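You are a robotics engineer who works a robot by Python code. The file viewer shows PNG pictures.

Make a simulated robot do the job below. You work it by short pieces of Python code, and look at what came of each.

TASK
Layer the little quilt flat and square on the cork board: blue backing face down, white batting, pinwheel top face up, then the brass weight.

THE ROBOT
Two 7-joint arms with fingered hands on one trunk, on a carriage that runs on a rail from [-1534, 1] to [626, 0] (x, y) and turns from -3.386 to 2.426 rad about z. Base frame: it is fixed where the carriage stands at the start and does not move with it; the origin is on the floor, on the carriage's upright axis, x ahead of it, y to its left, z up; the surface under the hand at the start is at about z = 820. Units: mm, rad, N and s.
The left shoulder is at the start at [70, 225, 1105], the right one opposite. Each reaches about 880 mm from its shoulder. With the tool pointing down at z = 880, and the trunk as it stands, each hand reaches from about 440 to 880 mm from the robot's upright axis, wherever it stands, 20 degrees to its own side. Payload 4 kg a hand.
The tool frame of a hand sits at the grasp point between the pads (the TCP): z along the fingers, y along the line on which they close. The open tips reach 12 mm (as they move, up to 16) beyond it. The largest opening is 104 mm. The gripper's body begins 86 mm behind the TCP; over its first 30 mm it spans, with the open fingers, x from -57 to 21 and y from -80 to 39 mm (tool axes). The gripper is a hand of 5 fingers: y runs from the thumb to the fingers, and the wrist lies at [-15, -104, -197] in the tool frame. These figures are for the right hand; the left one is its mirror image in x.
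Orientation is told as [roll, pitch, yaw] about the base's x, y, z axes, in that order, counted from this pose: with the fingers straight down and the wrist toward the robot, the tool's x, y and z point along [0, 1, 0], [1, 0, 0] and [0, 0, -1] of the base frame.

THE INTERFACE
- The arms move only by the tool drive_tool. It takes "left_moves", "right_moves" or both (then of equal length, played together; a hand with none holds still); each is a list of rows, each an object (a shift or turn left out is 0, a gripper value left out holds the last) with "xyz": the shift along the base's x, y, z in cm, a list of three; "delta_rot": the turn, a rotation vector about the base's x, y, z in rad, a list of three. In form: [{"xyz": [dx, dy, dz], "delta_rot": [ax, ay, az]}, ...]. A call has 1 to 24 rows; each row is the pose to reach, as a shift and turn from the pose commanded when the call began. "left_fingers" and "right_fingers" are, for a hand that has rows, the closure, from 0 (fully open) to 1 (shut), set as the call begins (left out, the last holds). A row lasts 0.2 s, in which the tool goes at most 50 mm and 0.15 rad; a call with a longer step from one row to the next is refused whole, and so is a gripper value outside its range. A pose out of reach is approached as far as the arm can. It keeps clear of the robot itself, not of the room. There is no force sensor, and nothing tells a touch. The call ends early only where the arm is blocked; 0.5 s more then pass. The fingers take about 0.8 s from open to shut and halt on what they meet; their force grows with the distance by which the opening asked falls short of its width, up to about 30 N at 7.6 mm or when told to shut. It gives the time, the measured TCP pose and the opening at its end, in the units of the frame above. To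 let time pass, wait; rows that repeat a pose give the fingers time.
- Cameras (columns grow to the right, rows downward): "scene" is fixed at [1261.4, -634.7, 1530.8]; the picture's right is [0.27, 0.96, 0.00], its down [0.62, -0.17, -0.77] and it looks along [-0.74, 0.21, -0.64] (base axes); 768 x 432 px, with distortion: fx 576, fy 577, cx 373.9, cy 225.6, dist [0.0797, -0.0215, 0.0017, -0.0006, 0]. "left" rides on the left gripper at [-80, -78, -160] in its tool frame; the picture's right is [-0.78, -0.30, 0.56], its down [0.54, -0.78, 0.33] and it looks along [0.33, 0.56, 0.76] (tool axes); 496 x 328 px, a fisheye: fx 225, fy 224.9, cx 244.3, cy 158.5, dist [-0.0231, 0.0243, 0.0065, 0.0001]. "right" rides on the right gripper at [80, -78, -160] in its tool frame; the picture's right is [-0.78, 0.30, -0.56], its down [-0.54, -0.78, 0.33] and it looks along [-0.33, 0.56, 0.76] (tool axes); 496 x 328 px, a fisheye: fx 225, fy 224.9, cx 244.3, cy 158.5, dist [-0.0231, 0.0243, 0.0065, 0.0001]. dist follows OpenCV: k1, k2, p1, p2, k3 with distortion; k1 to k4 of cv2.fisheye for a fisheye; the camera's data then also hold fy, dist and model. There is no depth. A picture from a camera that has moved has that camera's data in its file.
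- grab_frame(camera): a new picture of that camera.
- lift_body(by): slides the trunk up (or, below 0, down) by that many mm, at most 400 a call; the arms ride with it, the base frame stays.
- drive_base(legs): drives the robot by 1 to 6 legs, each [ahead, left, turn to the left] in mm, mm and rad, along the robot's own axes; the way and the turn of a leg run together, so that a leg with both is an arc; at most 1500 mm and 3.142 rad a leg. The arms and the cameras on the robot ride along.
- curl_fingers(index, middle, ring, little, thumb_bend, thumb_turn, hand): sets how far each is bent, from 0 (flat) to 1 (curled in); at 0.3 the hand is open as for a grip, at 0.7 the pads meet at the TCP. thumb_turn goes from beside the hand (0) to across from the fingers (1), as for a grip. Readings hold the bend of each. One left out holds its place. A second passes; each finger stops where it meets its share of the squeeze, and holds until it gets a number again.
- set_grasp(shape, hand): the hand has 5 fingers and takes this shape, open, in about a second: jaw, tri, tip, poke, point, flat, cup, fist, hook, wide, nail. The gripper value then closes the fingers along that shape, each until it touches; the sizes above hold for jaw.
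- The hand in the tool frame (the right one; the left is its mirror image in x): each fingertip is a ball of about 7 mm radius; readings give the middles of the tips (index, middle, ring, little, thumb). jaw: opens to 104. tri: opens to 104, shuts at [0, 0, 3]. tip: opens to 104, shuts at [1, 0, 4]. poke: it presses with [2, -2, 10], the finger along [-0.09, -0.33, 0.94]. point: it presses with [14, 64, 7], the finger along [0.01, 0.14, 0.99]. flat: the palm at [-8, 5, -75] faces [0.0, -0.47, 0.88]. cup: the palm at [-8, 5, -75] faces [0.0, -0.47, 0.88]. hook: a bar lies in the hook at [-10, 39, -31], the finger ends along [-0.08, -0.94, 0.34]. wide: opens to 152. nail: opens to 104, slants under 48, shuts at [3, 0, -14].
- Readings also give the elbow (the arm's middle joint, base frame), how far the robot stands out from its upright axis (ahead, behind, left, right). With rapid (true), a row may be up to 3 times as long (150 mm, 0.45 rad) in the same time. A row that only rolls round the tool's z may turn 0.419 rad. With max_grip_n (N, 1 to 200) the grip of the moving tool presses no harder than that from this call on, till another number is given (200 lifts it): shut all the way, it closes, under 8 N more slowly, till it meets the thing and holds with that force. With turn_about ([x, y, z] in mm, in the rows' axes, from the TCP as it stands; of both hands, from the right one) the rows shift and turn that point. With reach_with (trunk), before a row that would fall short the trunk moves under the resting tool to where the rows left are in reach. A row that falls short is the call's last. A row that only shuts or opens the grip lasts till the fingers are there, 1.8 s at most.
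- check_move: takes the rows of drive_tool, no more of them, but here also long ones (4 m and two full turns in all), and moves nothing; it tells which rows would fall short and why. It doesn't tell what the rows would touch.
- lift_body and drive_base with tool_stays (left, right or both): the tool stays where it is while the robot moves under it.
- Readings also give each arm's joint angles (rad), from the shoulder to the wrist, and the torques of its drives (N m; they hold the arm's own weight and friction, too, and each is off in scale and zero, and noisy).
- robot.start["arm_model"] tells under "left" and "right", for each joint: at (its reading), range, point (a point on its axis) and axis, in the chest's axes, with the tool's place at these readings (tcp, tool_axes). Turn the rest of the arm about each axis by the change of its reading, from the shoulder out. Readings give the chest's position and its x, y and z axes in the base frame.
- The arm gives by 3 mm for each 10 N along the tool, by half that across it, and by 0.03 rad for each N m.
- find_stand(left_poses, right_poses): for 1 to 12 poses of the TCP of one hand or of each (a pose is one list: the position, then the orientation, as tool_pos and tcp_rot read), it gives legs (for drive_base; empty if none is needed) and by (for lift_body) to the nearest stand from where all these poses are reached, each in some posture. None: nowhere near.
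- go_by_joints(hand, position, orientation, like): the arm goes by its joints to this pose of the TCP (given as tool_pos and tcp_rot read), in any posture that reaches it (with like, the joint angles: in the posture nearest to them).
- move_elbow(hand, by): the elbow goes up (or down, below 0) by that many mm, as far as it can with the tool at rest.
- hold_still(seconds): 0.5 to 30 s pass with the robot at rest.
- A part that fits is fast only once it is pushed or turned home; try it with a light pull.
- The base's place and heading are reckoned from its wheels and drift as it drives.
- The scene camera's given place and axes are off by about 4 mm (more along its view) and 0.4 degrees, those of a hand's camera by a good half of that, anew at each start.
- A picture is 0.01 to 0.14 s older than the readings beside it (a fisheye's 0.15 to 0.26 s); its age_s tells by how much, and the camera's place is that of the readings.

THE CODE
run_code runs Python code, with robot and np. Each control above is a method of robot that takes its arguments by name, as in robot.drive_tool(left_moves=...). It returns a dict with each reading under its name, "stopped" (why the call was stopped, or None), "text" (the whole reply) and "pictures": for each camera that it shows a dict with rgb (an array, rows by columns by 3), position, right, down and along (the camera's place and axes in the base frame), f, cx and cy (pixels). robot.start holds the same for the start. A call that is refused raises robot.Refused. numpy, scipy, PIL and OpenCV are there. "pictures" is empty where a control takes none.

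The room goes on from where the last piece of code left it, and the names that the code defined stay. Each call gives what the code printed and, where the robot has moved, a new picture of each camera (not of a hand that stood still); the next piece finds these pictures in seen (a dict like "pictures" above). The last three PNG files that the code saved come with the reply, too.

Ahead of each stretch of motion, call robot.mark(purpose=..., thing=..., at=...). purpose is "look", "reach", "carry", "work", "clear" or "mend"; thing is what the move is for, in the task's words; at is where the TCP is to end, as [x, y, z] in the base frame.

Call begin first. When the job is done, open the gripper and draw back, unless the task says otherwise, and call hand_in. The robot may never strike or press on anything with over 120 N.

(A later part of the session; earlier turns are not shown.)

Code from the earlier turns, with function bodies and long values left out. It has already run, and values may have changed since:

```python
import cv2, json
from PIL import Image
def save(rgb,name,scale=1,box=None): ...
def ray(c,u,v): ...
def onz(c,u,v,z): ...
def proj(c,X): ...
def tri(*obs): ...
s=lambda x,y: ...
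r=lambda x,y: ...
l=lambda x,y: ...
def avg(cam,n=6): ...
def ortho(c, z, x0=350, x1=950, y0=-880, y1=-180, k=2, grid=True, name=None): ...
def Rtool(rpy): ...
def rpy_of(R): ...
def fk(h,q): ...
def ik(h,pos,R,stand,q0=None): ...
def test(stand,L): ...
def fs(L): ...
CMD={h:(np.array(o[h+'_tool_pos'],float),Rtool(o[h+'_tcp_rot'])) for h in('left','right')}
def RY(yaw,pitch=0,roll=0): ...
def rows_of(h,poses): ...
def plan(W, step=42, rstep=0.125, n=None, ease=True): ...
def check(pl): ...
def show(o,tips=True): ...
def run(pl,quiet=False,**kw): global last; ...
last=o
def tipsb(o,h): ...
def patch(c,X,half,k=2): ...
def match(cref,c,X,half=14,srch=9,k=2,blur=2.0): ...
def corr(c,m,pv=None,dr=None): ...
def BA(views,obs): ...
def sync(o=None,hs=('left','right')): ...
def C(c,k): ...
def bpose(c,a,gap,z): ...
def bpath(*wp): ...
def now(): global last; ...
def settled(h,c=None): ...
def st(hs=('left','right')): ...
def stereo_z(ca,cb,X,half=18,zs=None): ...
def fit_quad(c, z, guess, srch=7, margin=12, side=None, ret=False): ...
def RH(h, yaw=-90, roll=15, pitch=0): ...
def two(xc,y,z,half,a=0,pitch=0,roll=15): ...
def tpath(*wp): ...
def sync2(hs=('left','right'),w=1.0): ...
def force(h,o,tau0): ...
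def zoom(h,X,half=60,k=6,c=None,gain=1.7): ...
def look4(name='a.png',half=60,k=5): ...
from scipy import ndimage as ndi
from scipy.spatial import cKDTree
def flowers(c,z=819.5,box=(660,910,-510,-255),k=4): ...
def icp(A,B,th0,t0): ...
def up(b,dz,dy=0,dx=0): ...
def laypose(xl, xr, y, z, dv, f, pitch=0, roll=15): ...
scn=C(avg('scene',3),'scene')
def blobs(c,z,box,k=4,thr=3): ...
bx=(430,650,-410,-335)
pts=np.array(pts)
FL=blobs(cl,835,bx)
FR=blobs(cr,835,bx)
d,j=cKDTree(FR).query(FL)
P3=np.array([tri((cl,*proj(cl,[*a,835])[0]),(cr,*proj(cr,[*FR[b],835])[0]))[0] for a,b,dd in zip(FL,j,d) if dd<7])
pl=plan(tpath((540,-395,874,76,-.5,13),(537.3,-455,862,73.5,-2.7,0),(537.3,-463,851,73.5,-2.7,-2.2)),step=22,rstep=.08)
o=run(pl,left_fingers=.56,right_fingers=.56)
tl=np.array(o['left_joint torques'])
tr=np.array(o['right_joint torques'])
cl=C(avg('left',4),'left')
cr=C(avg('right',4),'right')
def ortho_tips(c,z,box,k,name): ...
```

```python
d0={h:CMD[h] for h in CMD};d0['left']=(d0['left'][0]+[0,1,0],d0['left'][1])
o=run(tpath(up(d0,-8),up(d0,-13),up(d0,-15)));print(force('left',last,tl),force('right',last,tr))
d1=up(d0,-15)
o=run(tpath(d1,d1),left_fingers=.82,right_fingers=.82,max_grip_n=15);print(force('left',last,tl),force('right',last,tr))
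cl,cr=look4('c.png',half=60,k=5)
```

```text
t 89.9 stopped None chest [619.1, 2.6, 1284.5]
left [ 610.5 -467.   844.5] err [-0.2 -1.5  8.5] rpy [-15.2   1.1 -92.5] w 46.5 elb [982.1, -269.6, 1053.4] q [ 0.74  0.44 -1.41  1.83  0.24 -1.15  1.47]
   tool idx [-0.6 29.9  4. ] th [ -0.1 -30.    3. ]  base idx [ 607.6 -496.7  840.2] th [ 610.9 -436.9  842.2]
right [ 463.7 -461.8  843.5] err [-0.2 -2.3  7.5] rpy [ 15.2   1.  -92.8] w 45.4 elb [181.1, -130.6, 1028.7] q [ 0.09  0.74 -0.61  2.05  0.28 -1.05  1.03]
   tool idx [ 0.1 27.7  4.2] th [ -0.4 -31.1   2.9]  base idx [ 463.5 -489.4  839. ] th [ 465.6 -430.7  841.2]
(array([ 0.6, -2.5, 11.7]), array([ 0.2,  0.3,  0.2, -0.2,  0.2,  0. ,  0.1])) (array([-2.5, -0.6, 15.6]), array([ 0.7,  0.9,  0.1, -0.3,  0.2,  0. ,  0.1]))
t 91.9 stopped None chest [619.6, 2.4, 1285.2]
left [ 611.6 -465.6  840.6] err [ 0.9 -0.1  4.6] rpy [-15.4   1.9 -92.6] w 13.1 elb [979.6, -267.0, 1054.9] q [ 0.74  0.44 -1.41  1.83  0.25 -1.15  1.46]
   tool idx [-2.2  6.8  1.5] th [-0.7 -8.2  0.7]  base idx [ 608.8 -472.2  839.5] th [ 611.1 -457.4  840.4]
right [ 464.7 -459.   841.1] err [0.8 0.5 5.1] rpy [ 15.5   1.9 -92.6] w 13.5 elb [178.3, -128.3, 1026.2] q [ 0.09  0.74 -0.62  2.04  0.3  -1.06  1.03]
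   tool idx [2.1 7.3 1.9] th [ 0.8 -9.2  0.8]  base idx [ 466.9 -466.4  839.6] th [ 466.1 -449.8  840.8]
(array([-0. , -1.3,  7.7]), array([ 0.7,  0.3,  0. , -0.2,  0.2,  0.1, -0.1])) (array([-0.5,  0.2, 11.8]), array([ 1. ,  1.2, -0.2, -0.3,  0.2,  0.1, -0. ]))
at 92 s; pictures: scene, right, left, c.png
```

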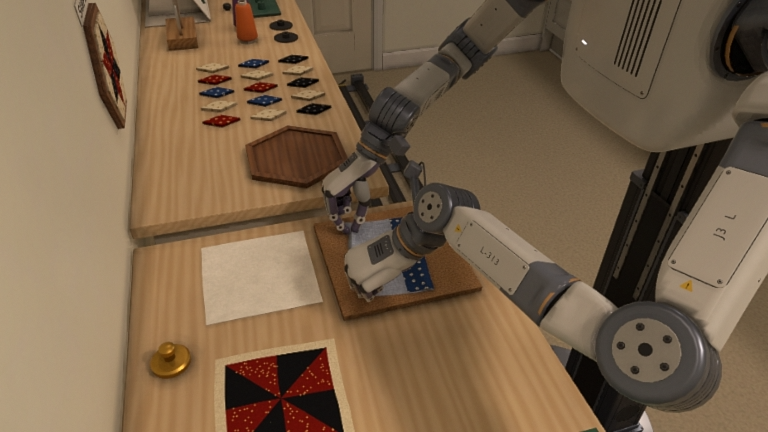

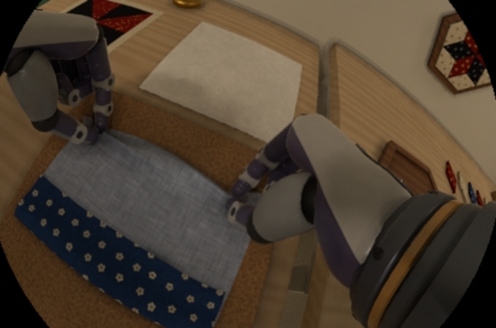

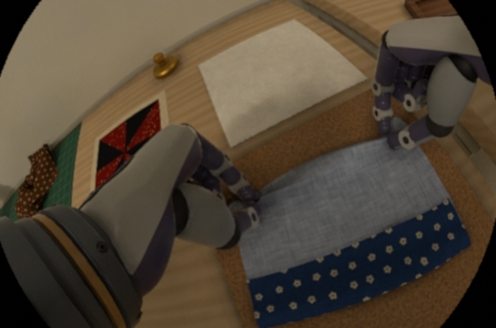

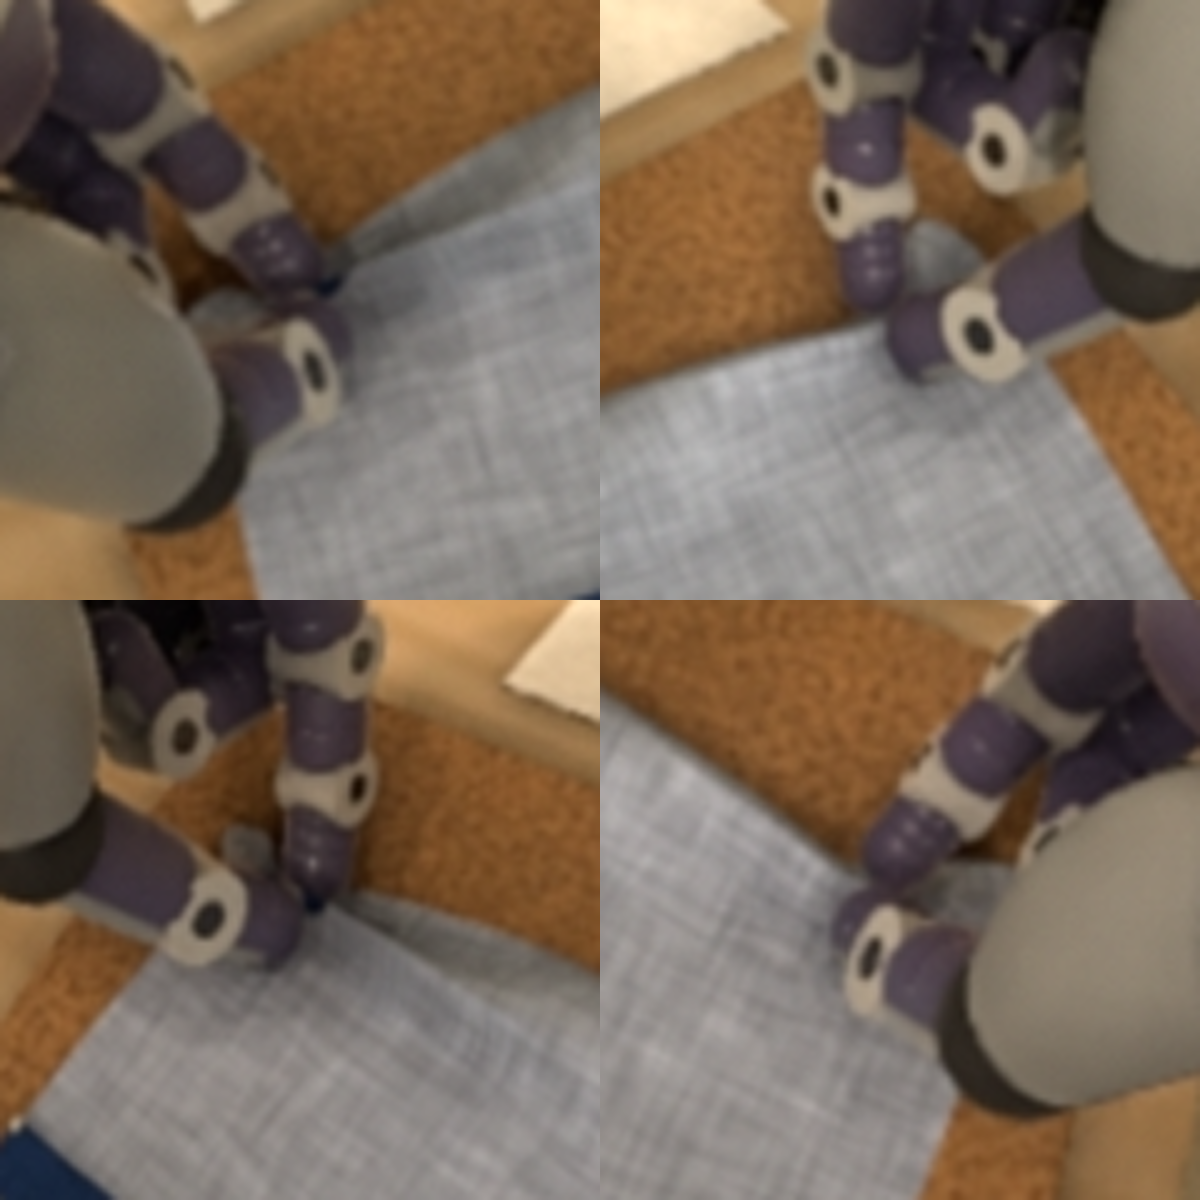

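```python
o=run(tpath(d1,up(d1,3),up(d1,5)),left_fingers=1,right_fingers=1,max_grip_n=10)
o=run(tpath(up(d1,12,1),up(d1,22,3),up(d1,32,6)))
cl,cr=look4('c.png',half=60,k=5)
```

```text
t 93.4 stopped None chest [618.4, 0.5, 1285.6]
left [ 612.2 -465.4  842.8] err [1.5 0.1 1.8] rpy [-15.2   2.2 -92.6] w 8.0 elb [982.7, -268.9, 1052.2] q [ 0.74  0.44 -1.41  1.83  0.26 -1.16  1.46]
   tool idx [-1.8  6.7  3.7] th [-1.3 -6.5  2.1]  base idx [ 609.2 -471.8  839.4] th [ 610.7 -458.8  841.4]
right [ 464.  -459.6  842. ] err [ 0.1 -0.1  1. ] rpy [ 15.3   2.3 -92.6] w 11.1 elb [178.1, -131.1, 1030.0] q [ 0.09  0.74 -0.62  2.05  0.3  -1.07  1.03]
   tool idx [1.6 5.8 1.3] th [ 1.3 -7.2  1. ]  base idx [ 465.6 -465.4  840.9] th [ 465.8 -452.5  841.7]
t 94.5 stopped None chest [619.3, -0.5, 1284.8]
left [ 612.3 -461.   868.4] err [ 1.6 -1.5  0.4] rpy [-15.2   2.2 -92.5] w 4.4 elb [987.2, -274.6, 1057.8] q [ 0.76  0.46 -1.39  1.91  0.29 -1.23  1.46]
   tool idx [-2.4  8.1  3.6] th [-1.3 -6.5  2.1]  base idx [ 608.7 -468.8  865.2] th [ 610.8 -454.4  867. ]
right [ 462.6 -453.6  869. ] err [-1.3 -0.1  1. ] rpy [ 15.4   2.3 -92.8] w 8.1 elb [171.0, -134.1, 1033.2] q [ 0.1   0.76 -0.6   2.13  0.33 -1.14  1.04]
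   tool idx [2.  5.4 3.8] th [ 0.8 -8.5  2.4]  base idx [ 465.3 -459.   865.6] th [ 464.4 -445.1  867.2]
at 95 s; pictures: scene, right, left, c.png
```

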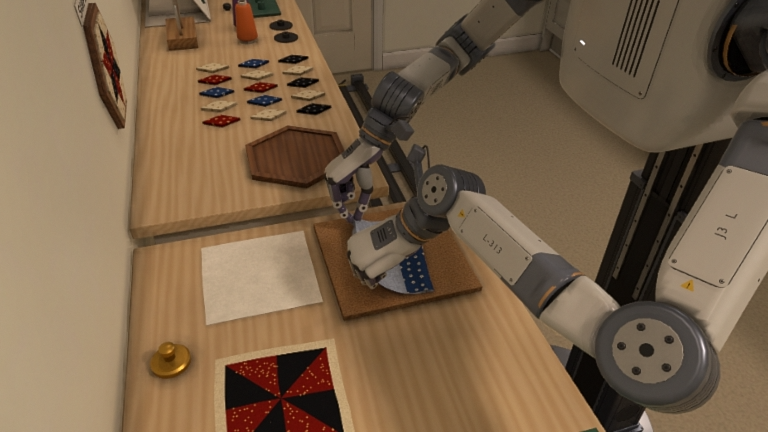

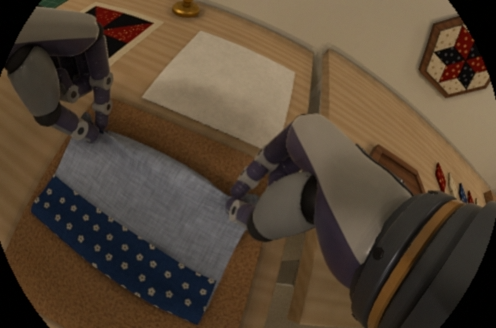

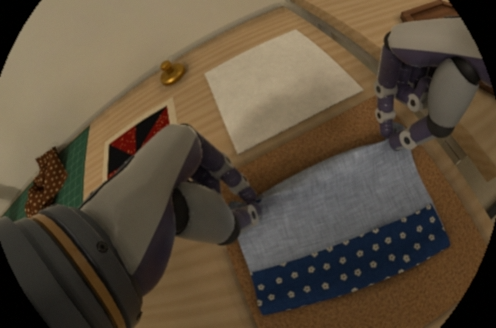

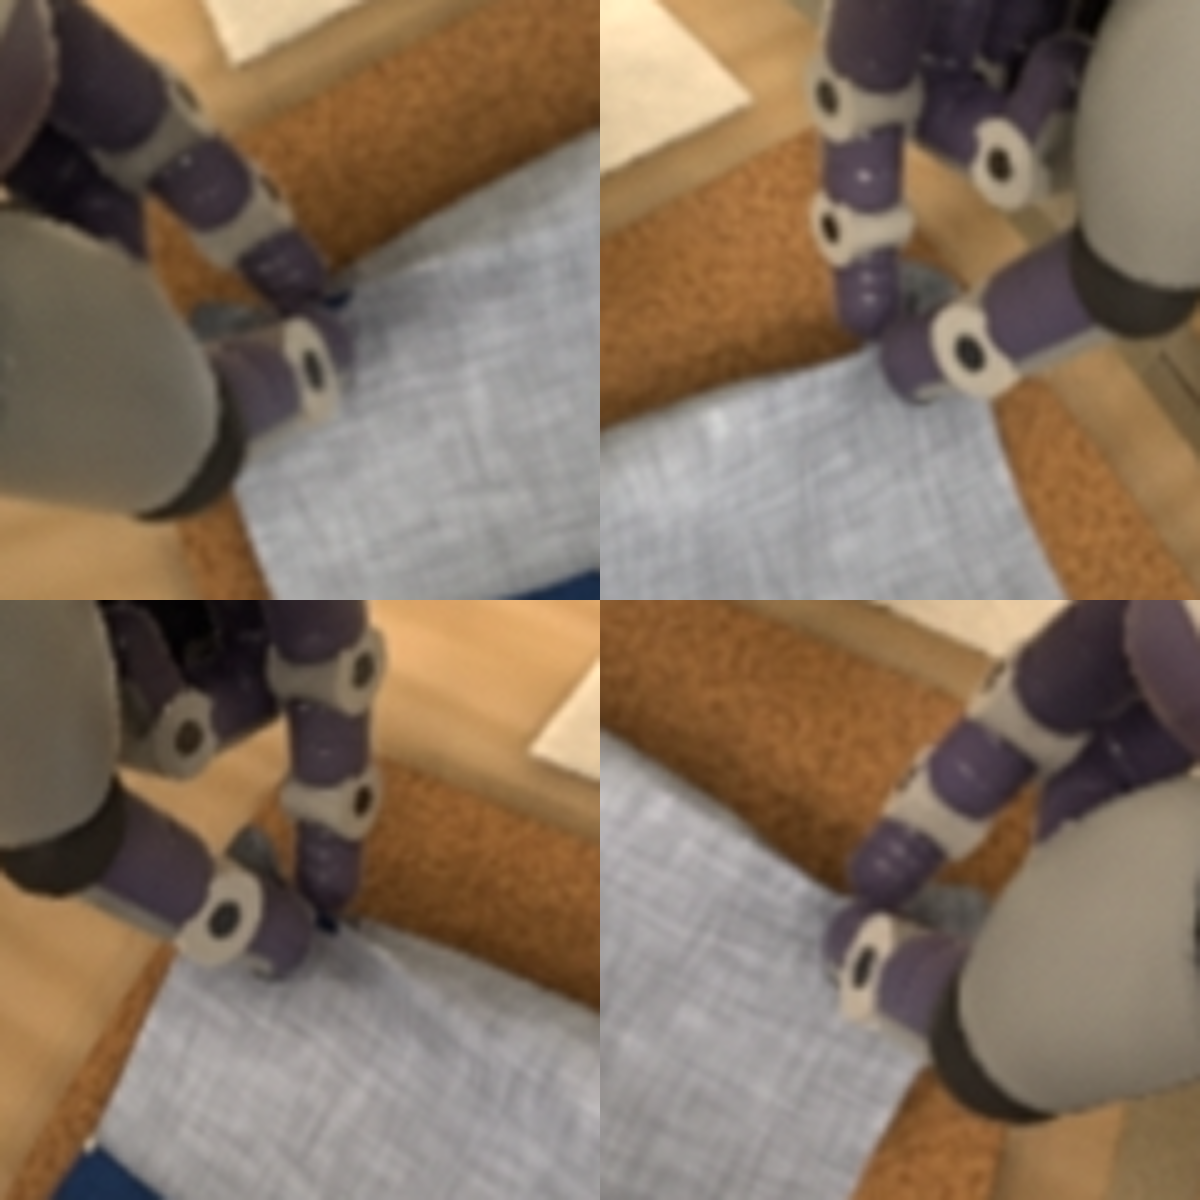

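```python
robot.mark(purpose='work',thing='blue backing',at=[613,-340,980])
pl=plan(tpath((538.5,-435,905,73.7,-1.5,-1),(539.5,-385,950,73.7,0,0),(540,-340,982,73.7,.5,0)),step=20);t=check(pl);print(len(pl['left']),t[:300])
if t.startswith('every'):
    o=run(pl);st()
    cl=C(avg('left',3),'left');cr=C(avg('right',3),'right');scn=C(avg('scene',3),'scene')
    save((cl['rgb'][100:328,200:496]*1.6).clip(0,255),'b.png',4);save((cr['rgb'][90:328,0:300]*1.6).clip(0,255),'c.png',4);save(scn['rgb'][130:320,300:520],'a.png',6)
```

```text
11 right hand would fall short: row 8, 9, 10, 11 (row 8: joint 4 at its end (1 is at the shoulder); short by 14.0 mm and 0.0 rad; the last pose is in reach with the trunk moved by 100.0 mm; with reach_with the robot looks for a place from which the rows are in reach)
left fingertips at the last pose, a
at 95 s; pictures: scene
```

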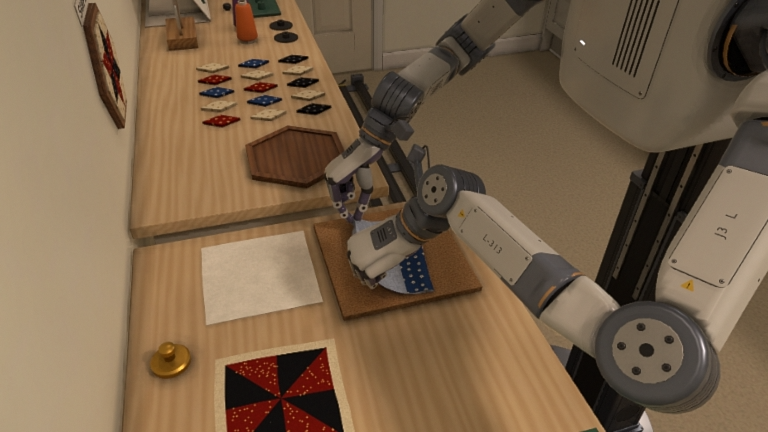

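```python
pl=plan(tpath((538.5,-435,905,73.7,-1.5,-8),(539.5,-385,950,73.7,0,-16),(540,-342,982,73.7,.5,-23)),step=20);t=check(pl);print(len(pl['left']),t[:300])
if t.startswith('every'):
    o=run(pl);st()
    cl=C(avg('left',3),'left');cr=C(avg('right',3),'right');scn=C(avg('scene',3),'scene')
    save((cl['rgb'][100:328,200:496]*1.6).clip(0,255),'b.png',4);save((cr['rgb'][90:328,0:300]*1.6).clip(0,255),'c.png',4);save(scn['rgb'][130:320,300:520],'a.png',6)
```

```text
11 every row is in reach
left fingertips at the last pose, as now bent (base frame): [[611.0, -348.0, 976.0], [637.0, -360.0, 1032.0], [655.0, -359.0, 1035.0], [668.0, -358.0, 1037.0], [613.0, -335.0, 984.0]]
right fingertips at the last pose, as now bent (base frame): [[469.0, -347.0, 978.0], [444.0, 
t 97.2 stopped None chest [619.4, -0.6, 1284.9]
left [ 613.7 -341.8  983.2] err [ 0.  -0.4  1.2] rpy [-15.3  23.2 -89.3] w 3.7 elb [976.2, -298.7, 1078.2] q [ 0.85  0.42 -1.22  2.25  0.79 -1.74  1.63]
   tool idx [-1.1  6.9  4.6] th [-0.7 -6.5  1.3]  base idx [ 611.5 -346.5  976.7] th [ 612.6 -335.4  984.8]
right [ 466.4 -343.9  983. ] err [ 0.1 -1.3  1. ] rpy [ 15.   23.1 -89.7] w 5.9 elb [147.9, -166.0, 1069.1] q [ 0.26  0.86 -0.48  2.47  0.89 -1.7   1.17]
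   tool idx [2.  5.4 3.8] th [ 0.8 -8.5  2.4]  base idx [ 469.3 -347.6  978. ] th [ 467.8 -335.2  984.4]
left settled [ 612.8 -341.9  983.3] err [-0.9 -0.6  1.3] [-15.4  23.2 -89.5]
right settled [ 466.9 -342.9  981.6] err [ 0.6 -0.3 -0.4] [ 14.9  23.2 -90. ]
at 98 s; pictures: scene, right, left, b.png, c.png, a.png
```

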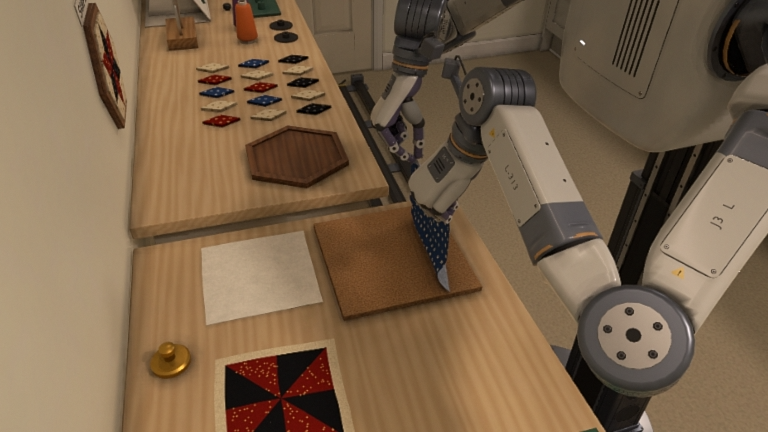

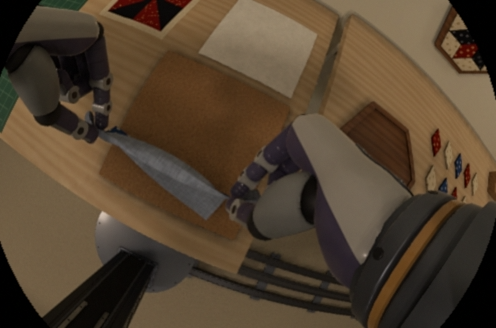

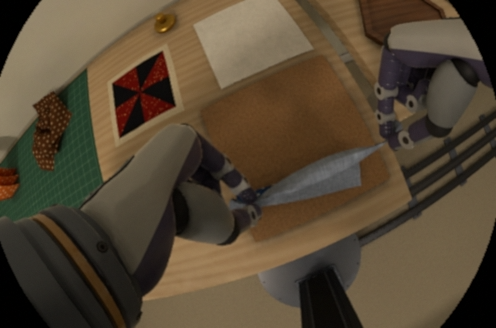

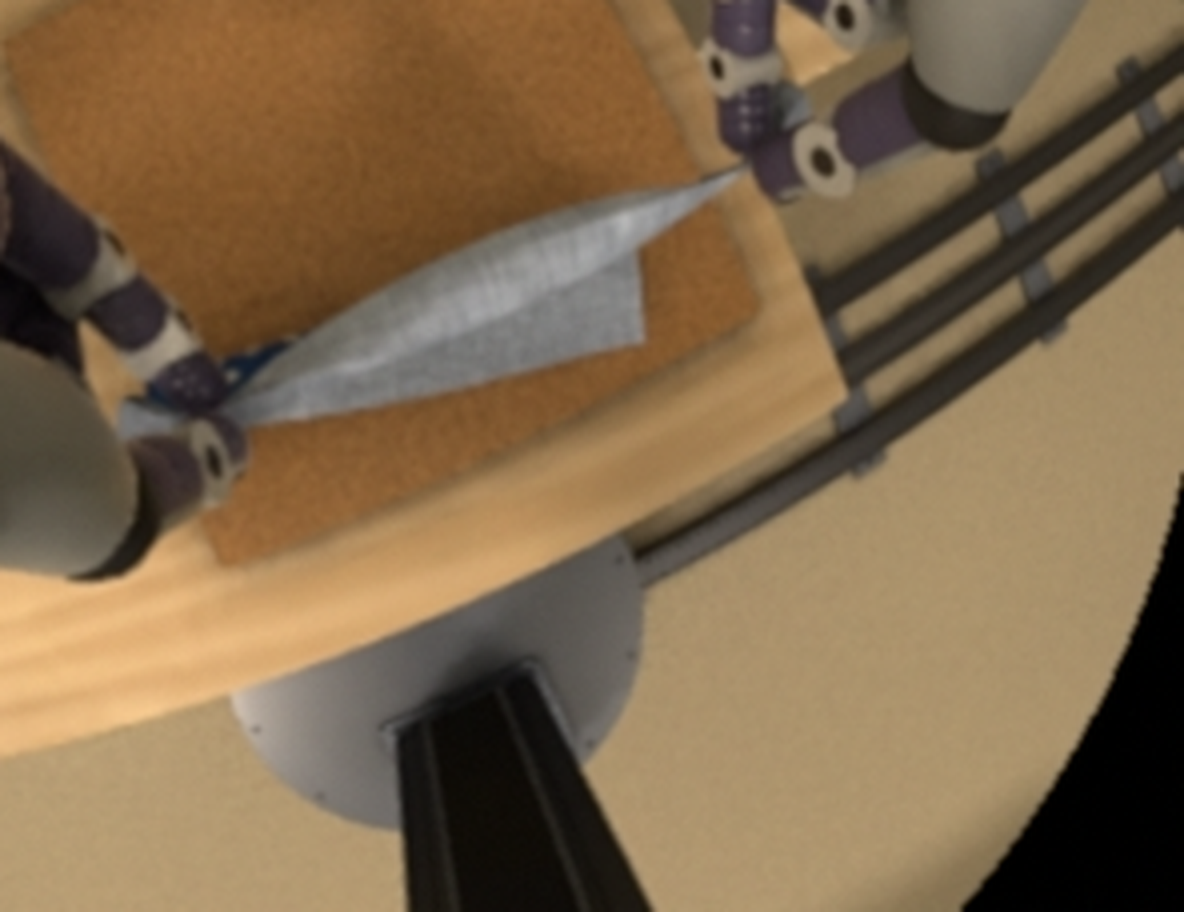

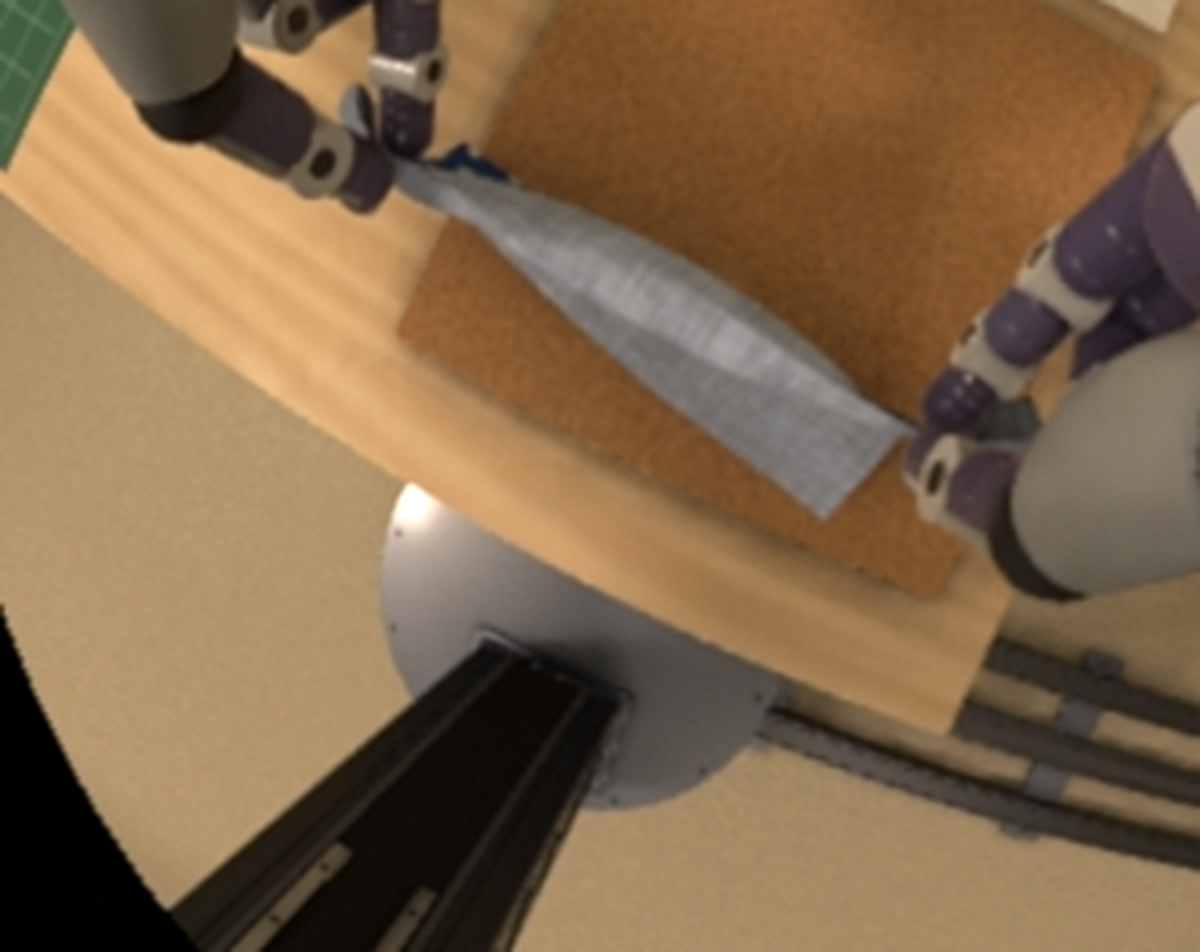

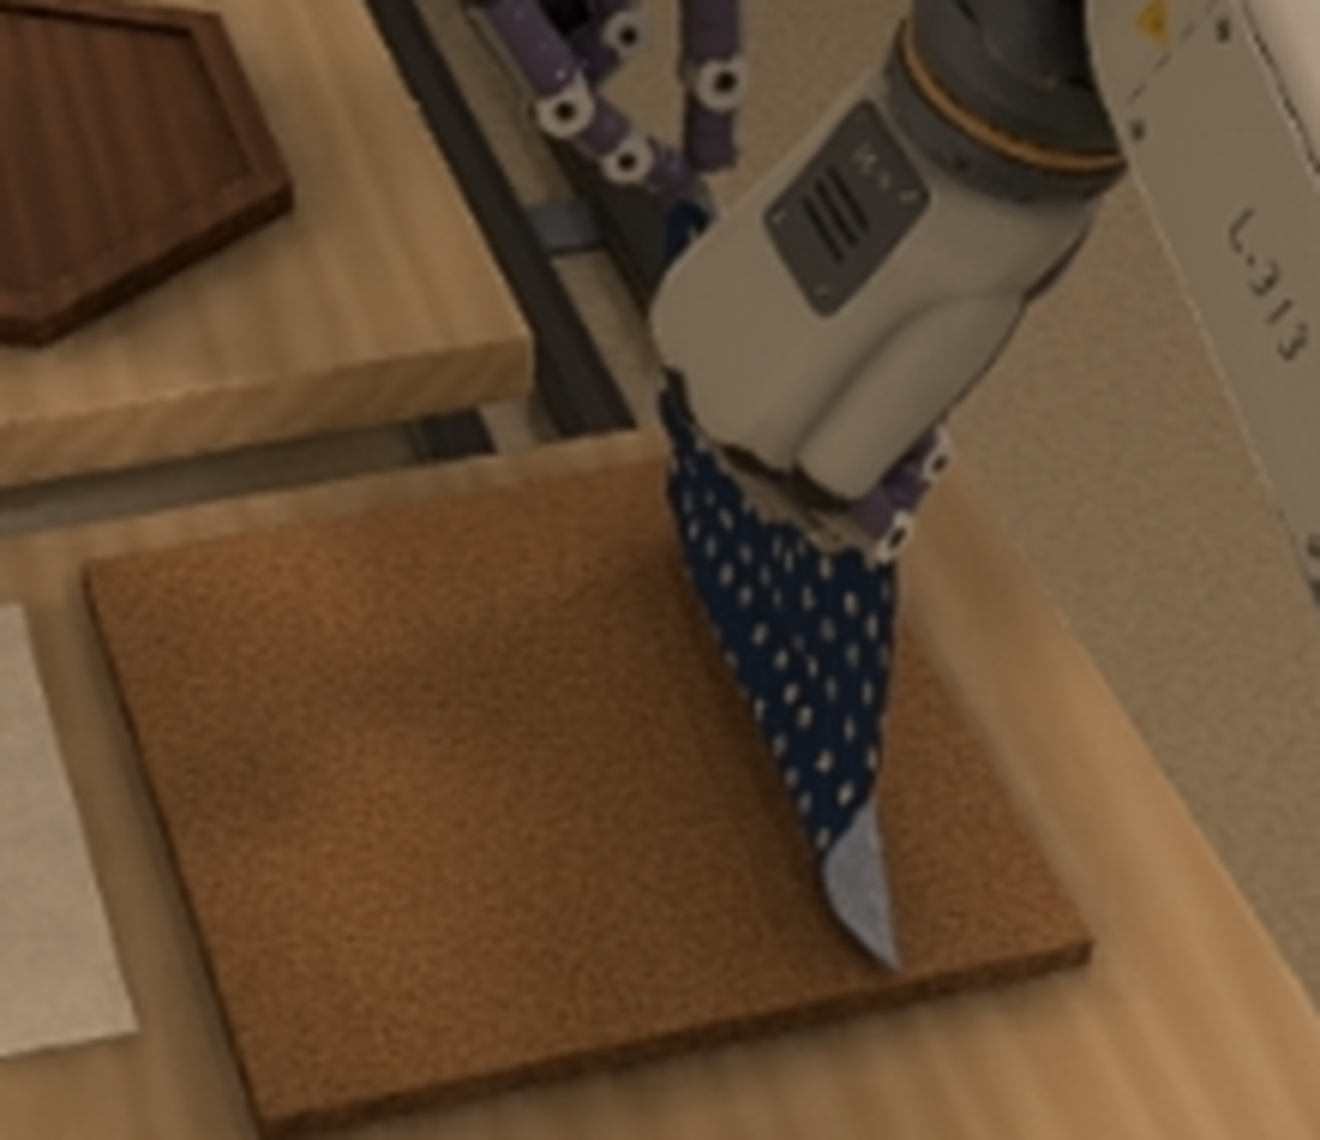

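```python
print(onz(scn,449.2,291.0,831), tri((cl,360.1,185.1),(cr,206.1,219.1)), onz(cl,360.1,185.1,831),onz(cr,206.1,219.1,831))
ortho(cr,831,410,690,-420,-250,4,name='a.png');ortho(cl,831,410,690,-420,-250,4,name='b.png')
```

```text
[ 657.037 -335.938  831.   ] (array([ 472.5, -292.1,  830.4]), [1.4, 1.4]) [ 472.663 -290.786  831.   ] [ 472.466 -293.583  831.   ]
at 98 s; pictures: a.png, b.png
```

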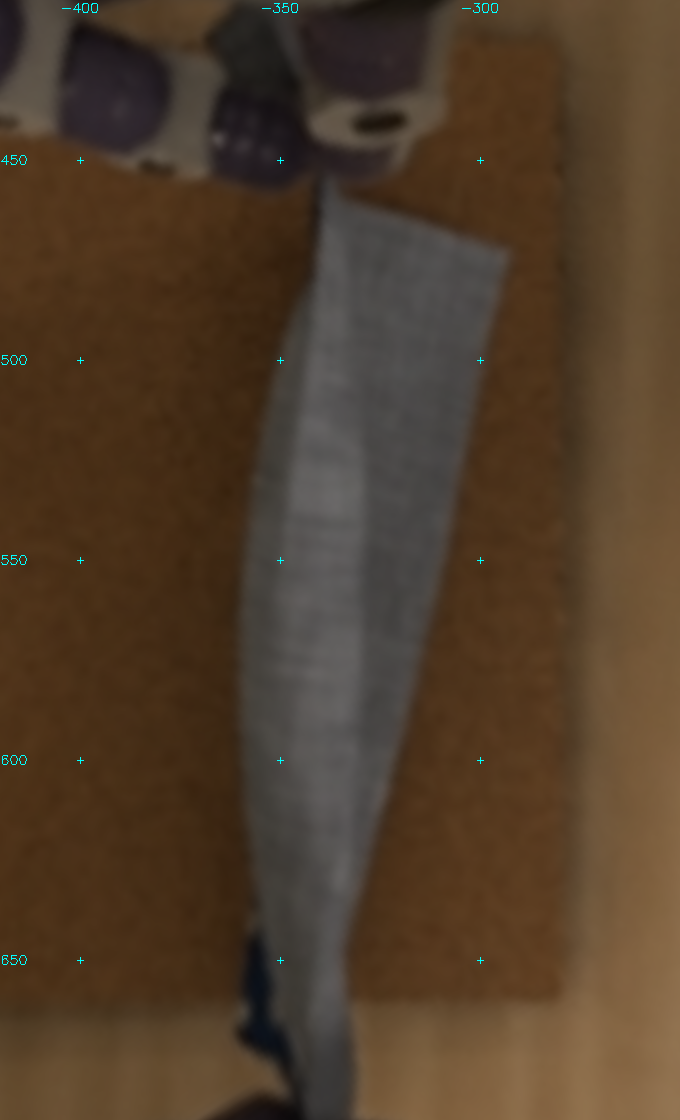

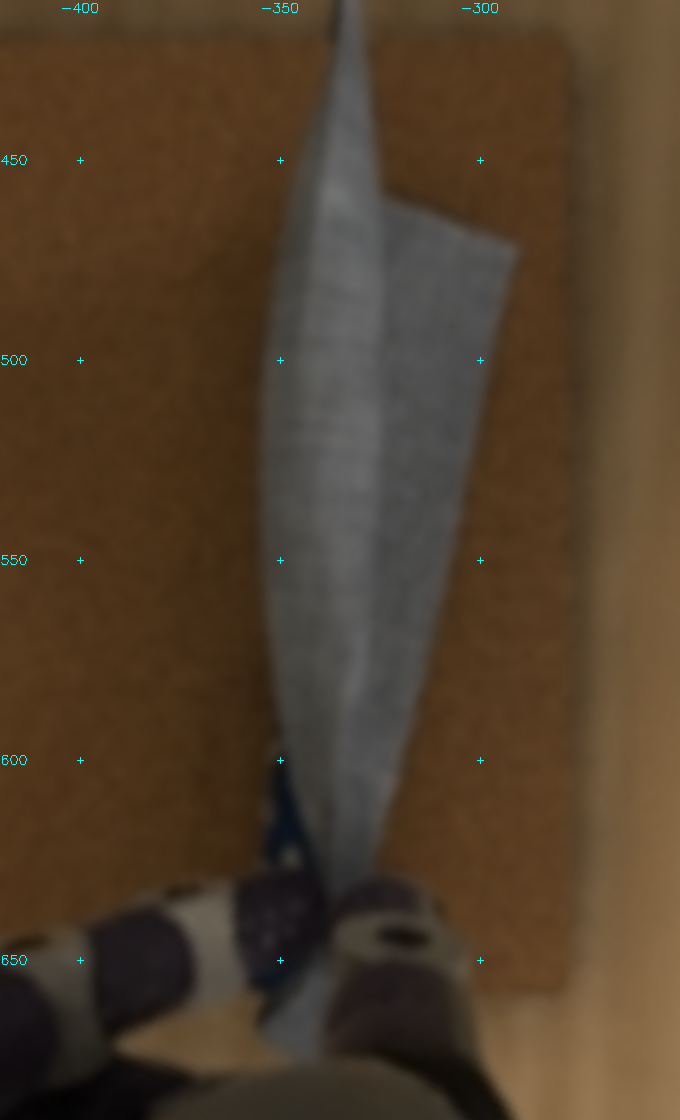

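```python
for pt,y in((-30,-305),(-38,-300),(-45,-298)):
    w=laypose(613,467,y,1003,24,0,pt)
    print(pt,y,check(plan(tpath(w),step=20)).split('\n')[0])
```

```text
-30 -305 right hand would fall short: row 4, 5 (row 4: joint 4 at its end (1 is at the shoulder); short by 12.0 mm and 0.017 rad; the last pose is in reach with the trunk moved by 50.0 mm; with reach_with the robot looks for a place from which the rows are in reach)
-38 -300 every row is in reach
-45 -298 every row is in reach
at 102 s; pictures: scene
```

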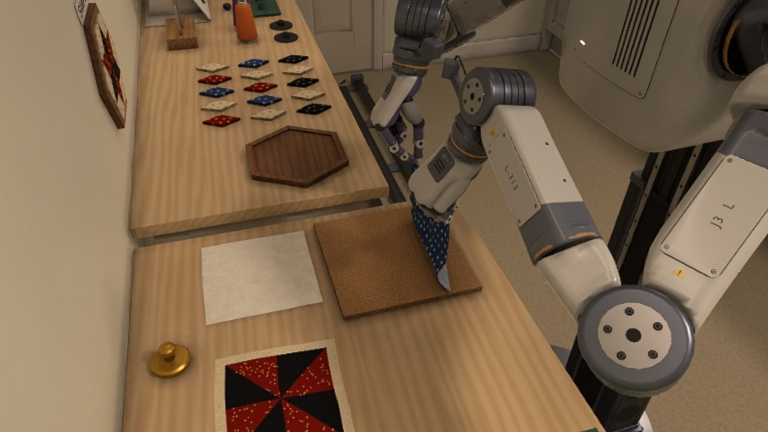

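```python
pl=plan(tpath(laypose(613,467.5,-335,1006,20,0,-30),laypose(612.5,467.5,-306,1012,24,0,-38)),step=18,rstep=.07);t=check(pl);print(t.split('\n')[0])
if t.startswith('every'):
    o=run(pl);st()
    scn=C(avg('scene',3),'scene');cl=C(avg('left',3),'left');cr=C(avg('right',3),'right')
    save((cl['rgb'][100:328,200:496]*1.6).clip(0,255),'b.png',4);save((cr['rgb'][90:328,0:300]*1.6).clip(0,255),'c.png',4);save(scn['rgb'][130:320,320:540],'a.png',6)
```

```text
every row is in reach
t 107.4 stopped None chest [619.2, -0.4, 1285.0]
left [ 611.6 -305.7 1000.2] err [-0.9  0.3  0.2] rpy [-15.1  38.2 -89.8] w 3.6 elb [977.4, -316.0, 1107.6] q [ 0.96  0.42 -1.23  2.2   1.14 -1.72  1.72]
   tool idx [-1.1  6.9  4.6] th [-0.7 -6.5  1.3]  base idx [ 609.3 -308.6  992.7] th [ 610.6 -299.9 1003.4]
right [ 467.6 -305.7 1023.7] err [ 0.1  0.3 -0.3] rpy [ 14.8  38.1 -90. ] w 5.9 elb [135.6, -212.6, 1110.7] q [ 0.52  0.94 -0.6   2.45  1.3  -1.8   1.38]
   tool idx [2.  5.4 3.8] th [ 0.8 -8.5  2.4]  base idx [ 470.5 -308.  1017.9] th [ 469.  -297.7 1027.3]
left settled [ 612.4 -305.6  999.9] err [-0.1  0.4 -0.1] [-15.1  38.2 -89.8]
right settled [ 468.4 -305.  1025.2] err [0.9 1.  1.2] [ 15.   38.1 -90.1]
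at 108 s; pictures: scene, right, left, b.png, c.png, a.png
```

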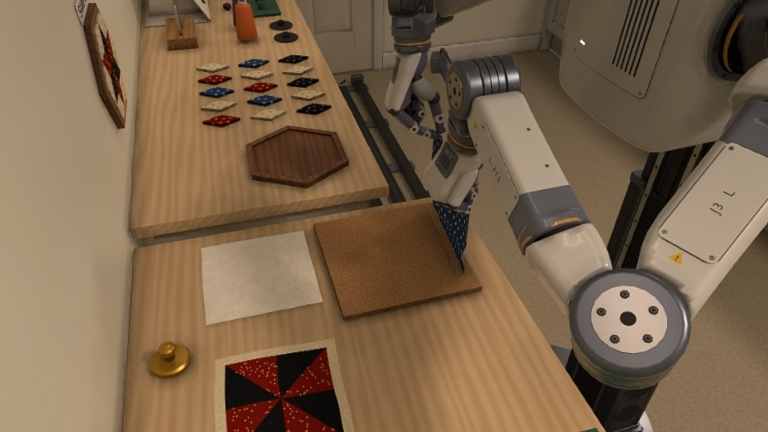

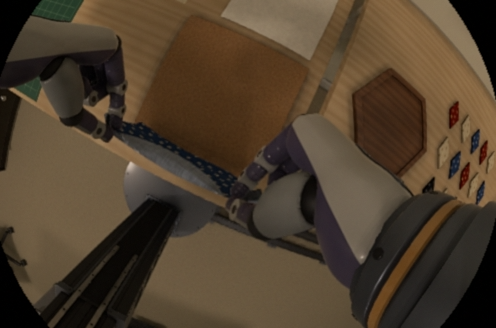

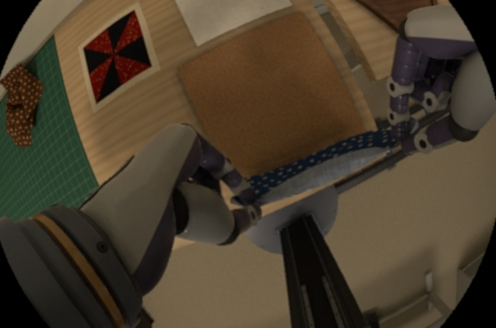

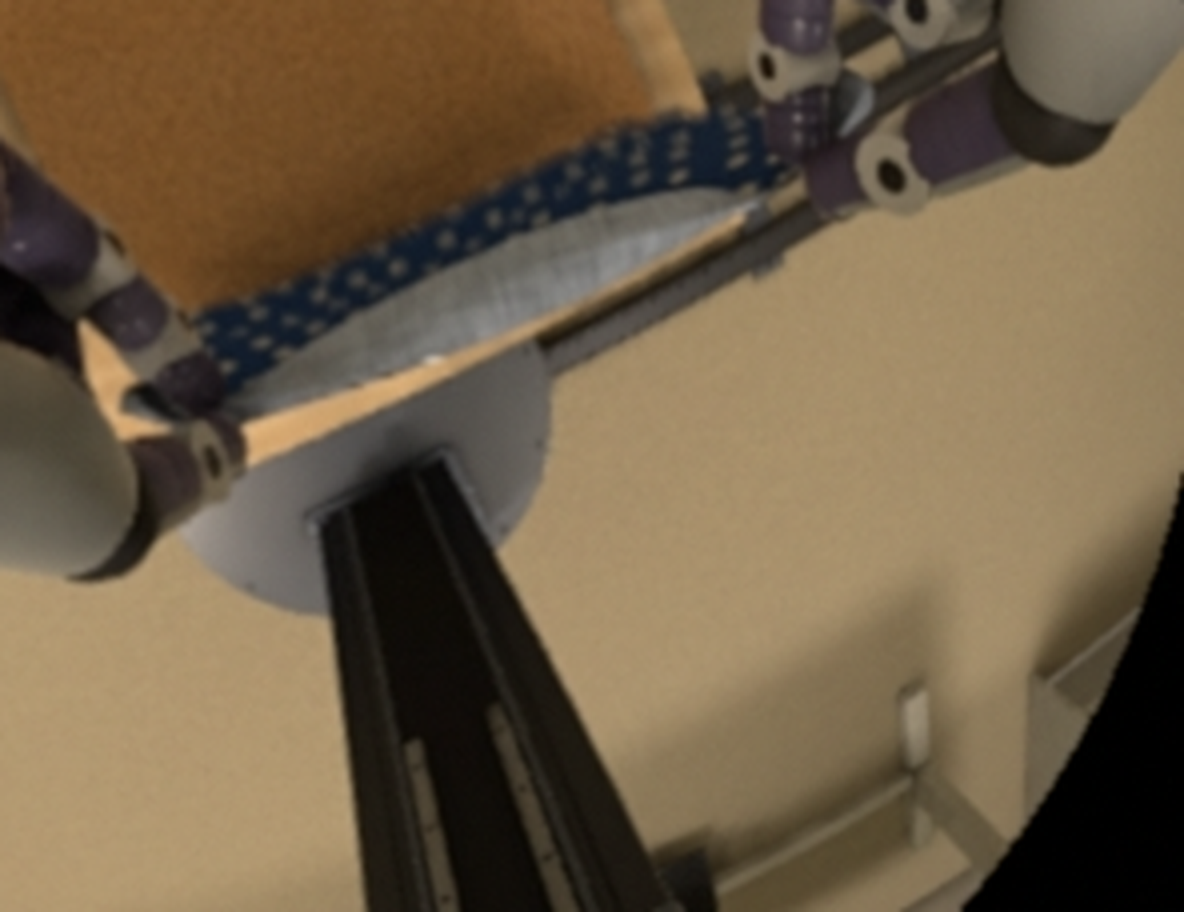

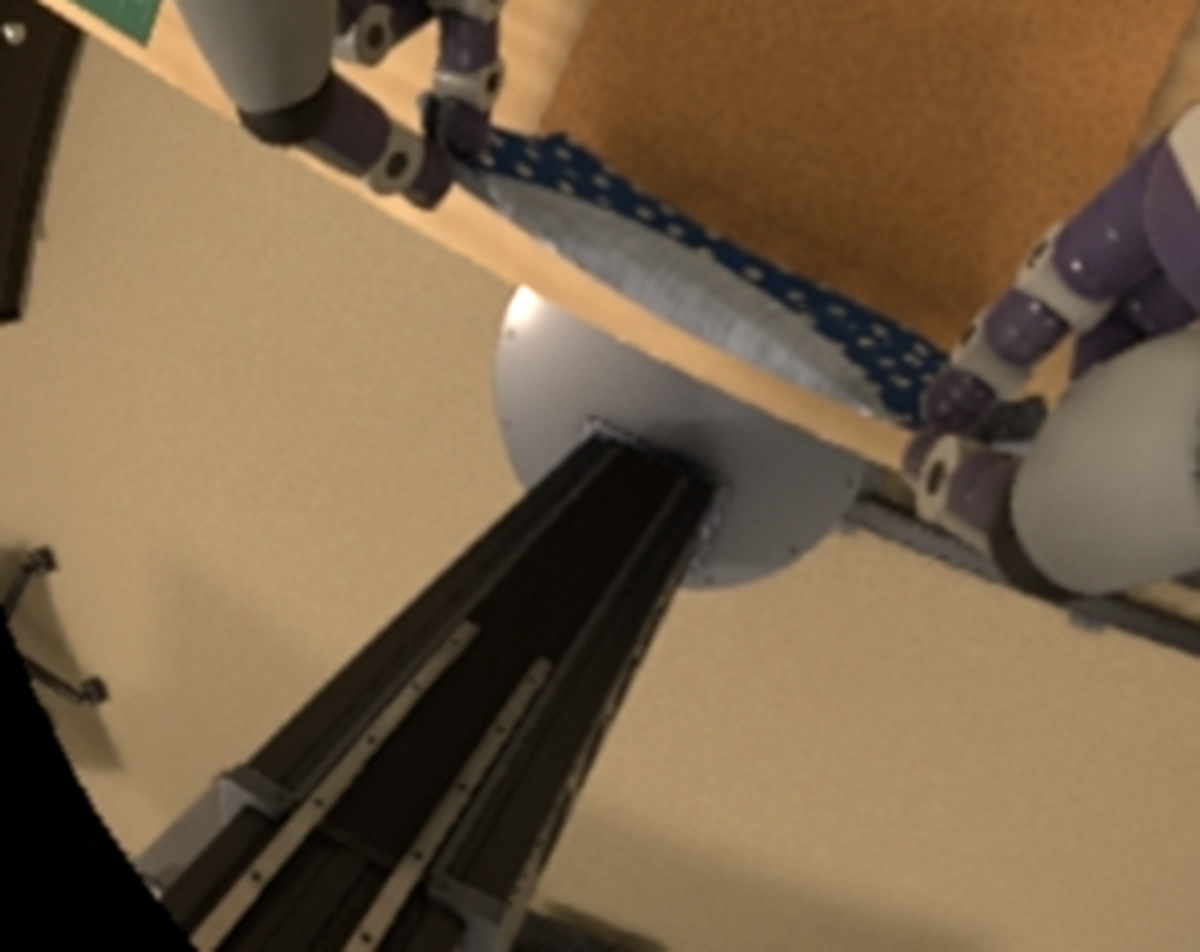

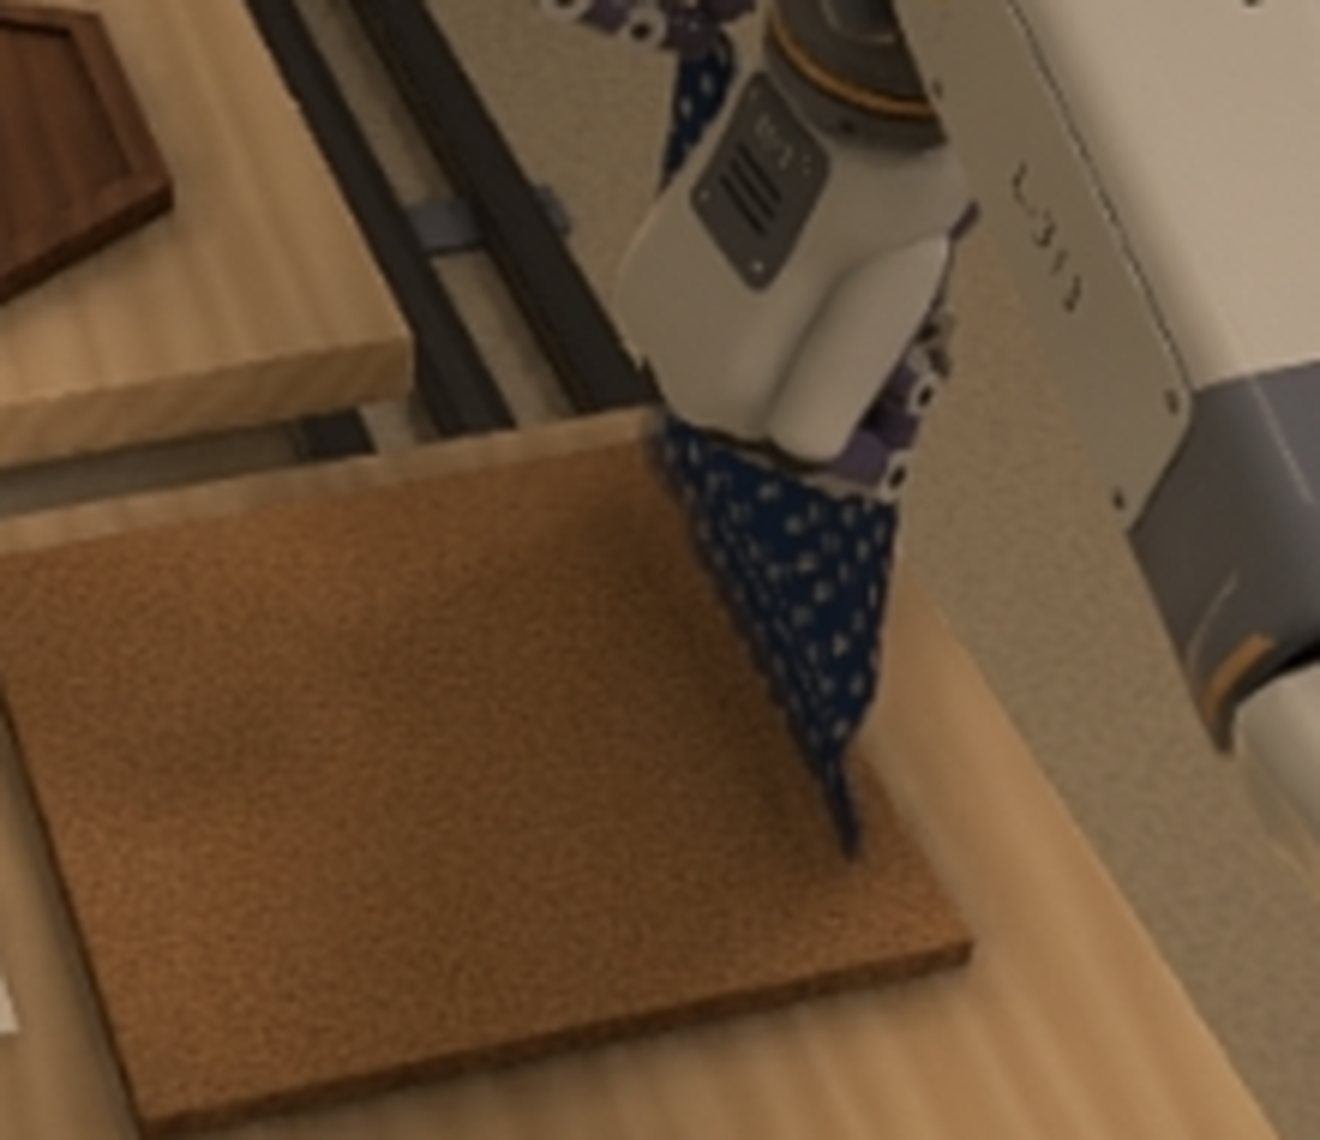

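```python
import time;time.sleep(1.5)
scn=C(avg('scene',3),'scene');cl=C(avg('left',3),'left');cr=C(avg('right',3),'right')
save((cl['rgb'][100:230,220:420]*1.8).clip(0,255),'b.png',7);save((cr['rgb'][100:230,80:280]*1.8).clip(0,255),'c.png',7);save((scn['rgb'][170:300,400:500]*1.4).clip(0,255),'a.png',8)
```

```text
at 109 s; pictures: b.png, c.png, a.png
```

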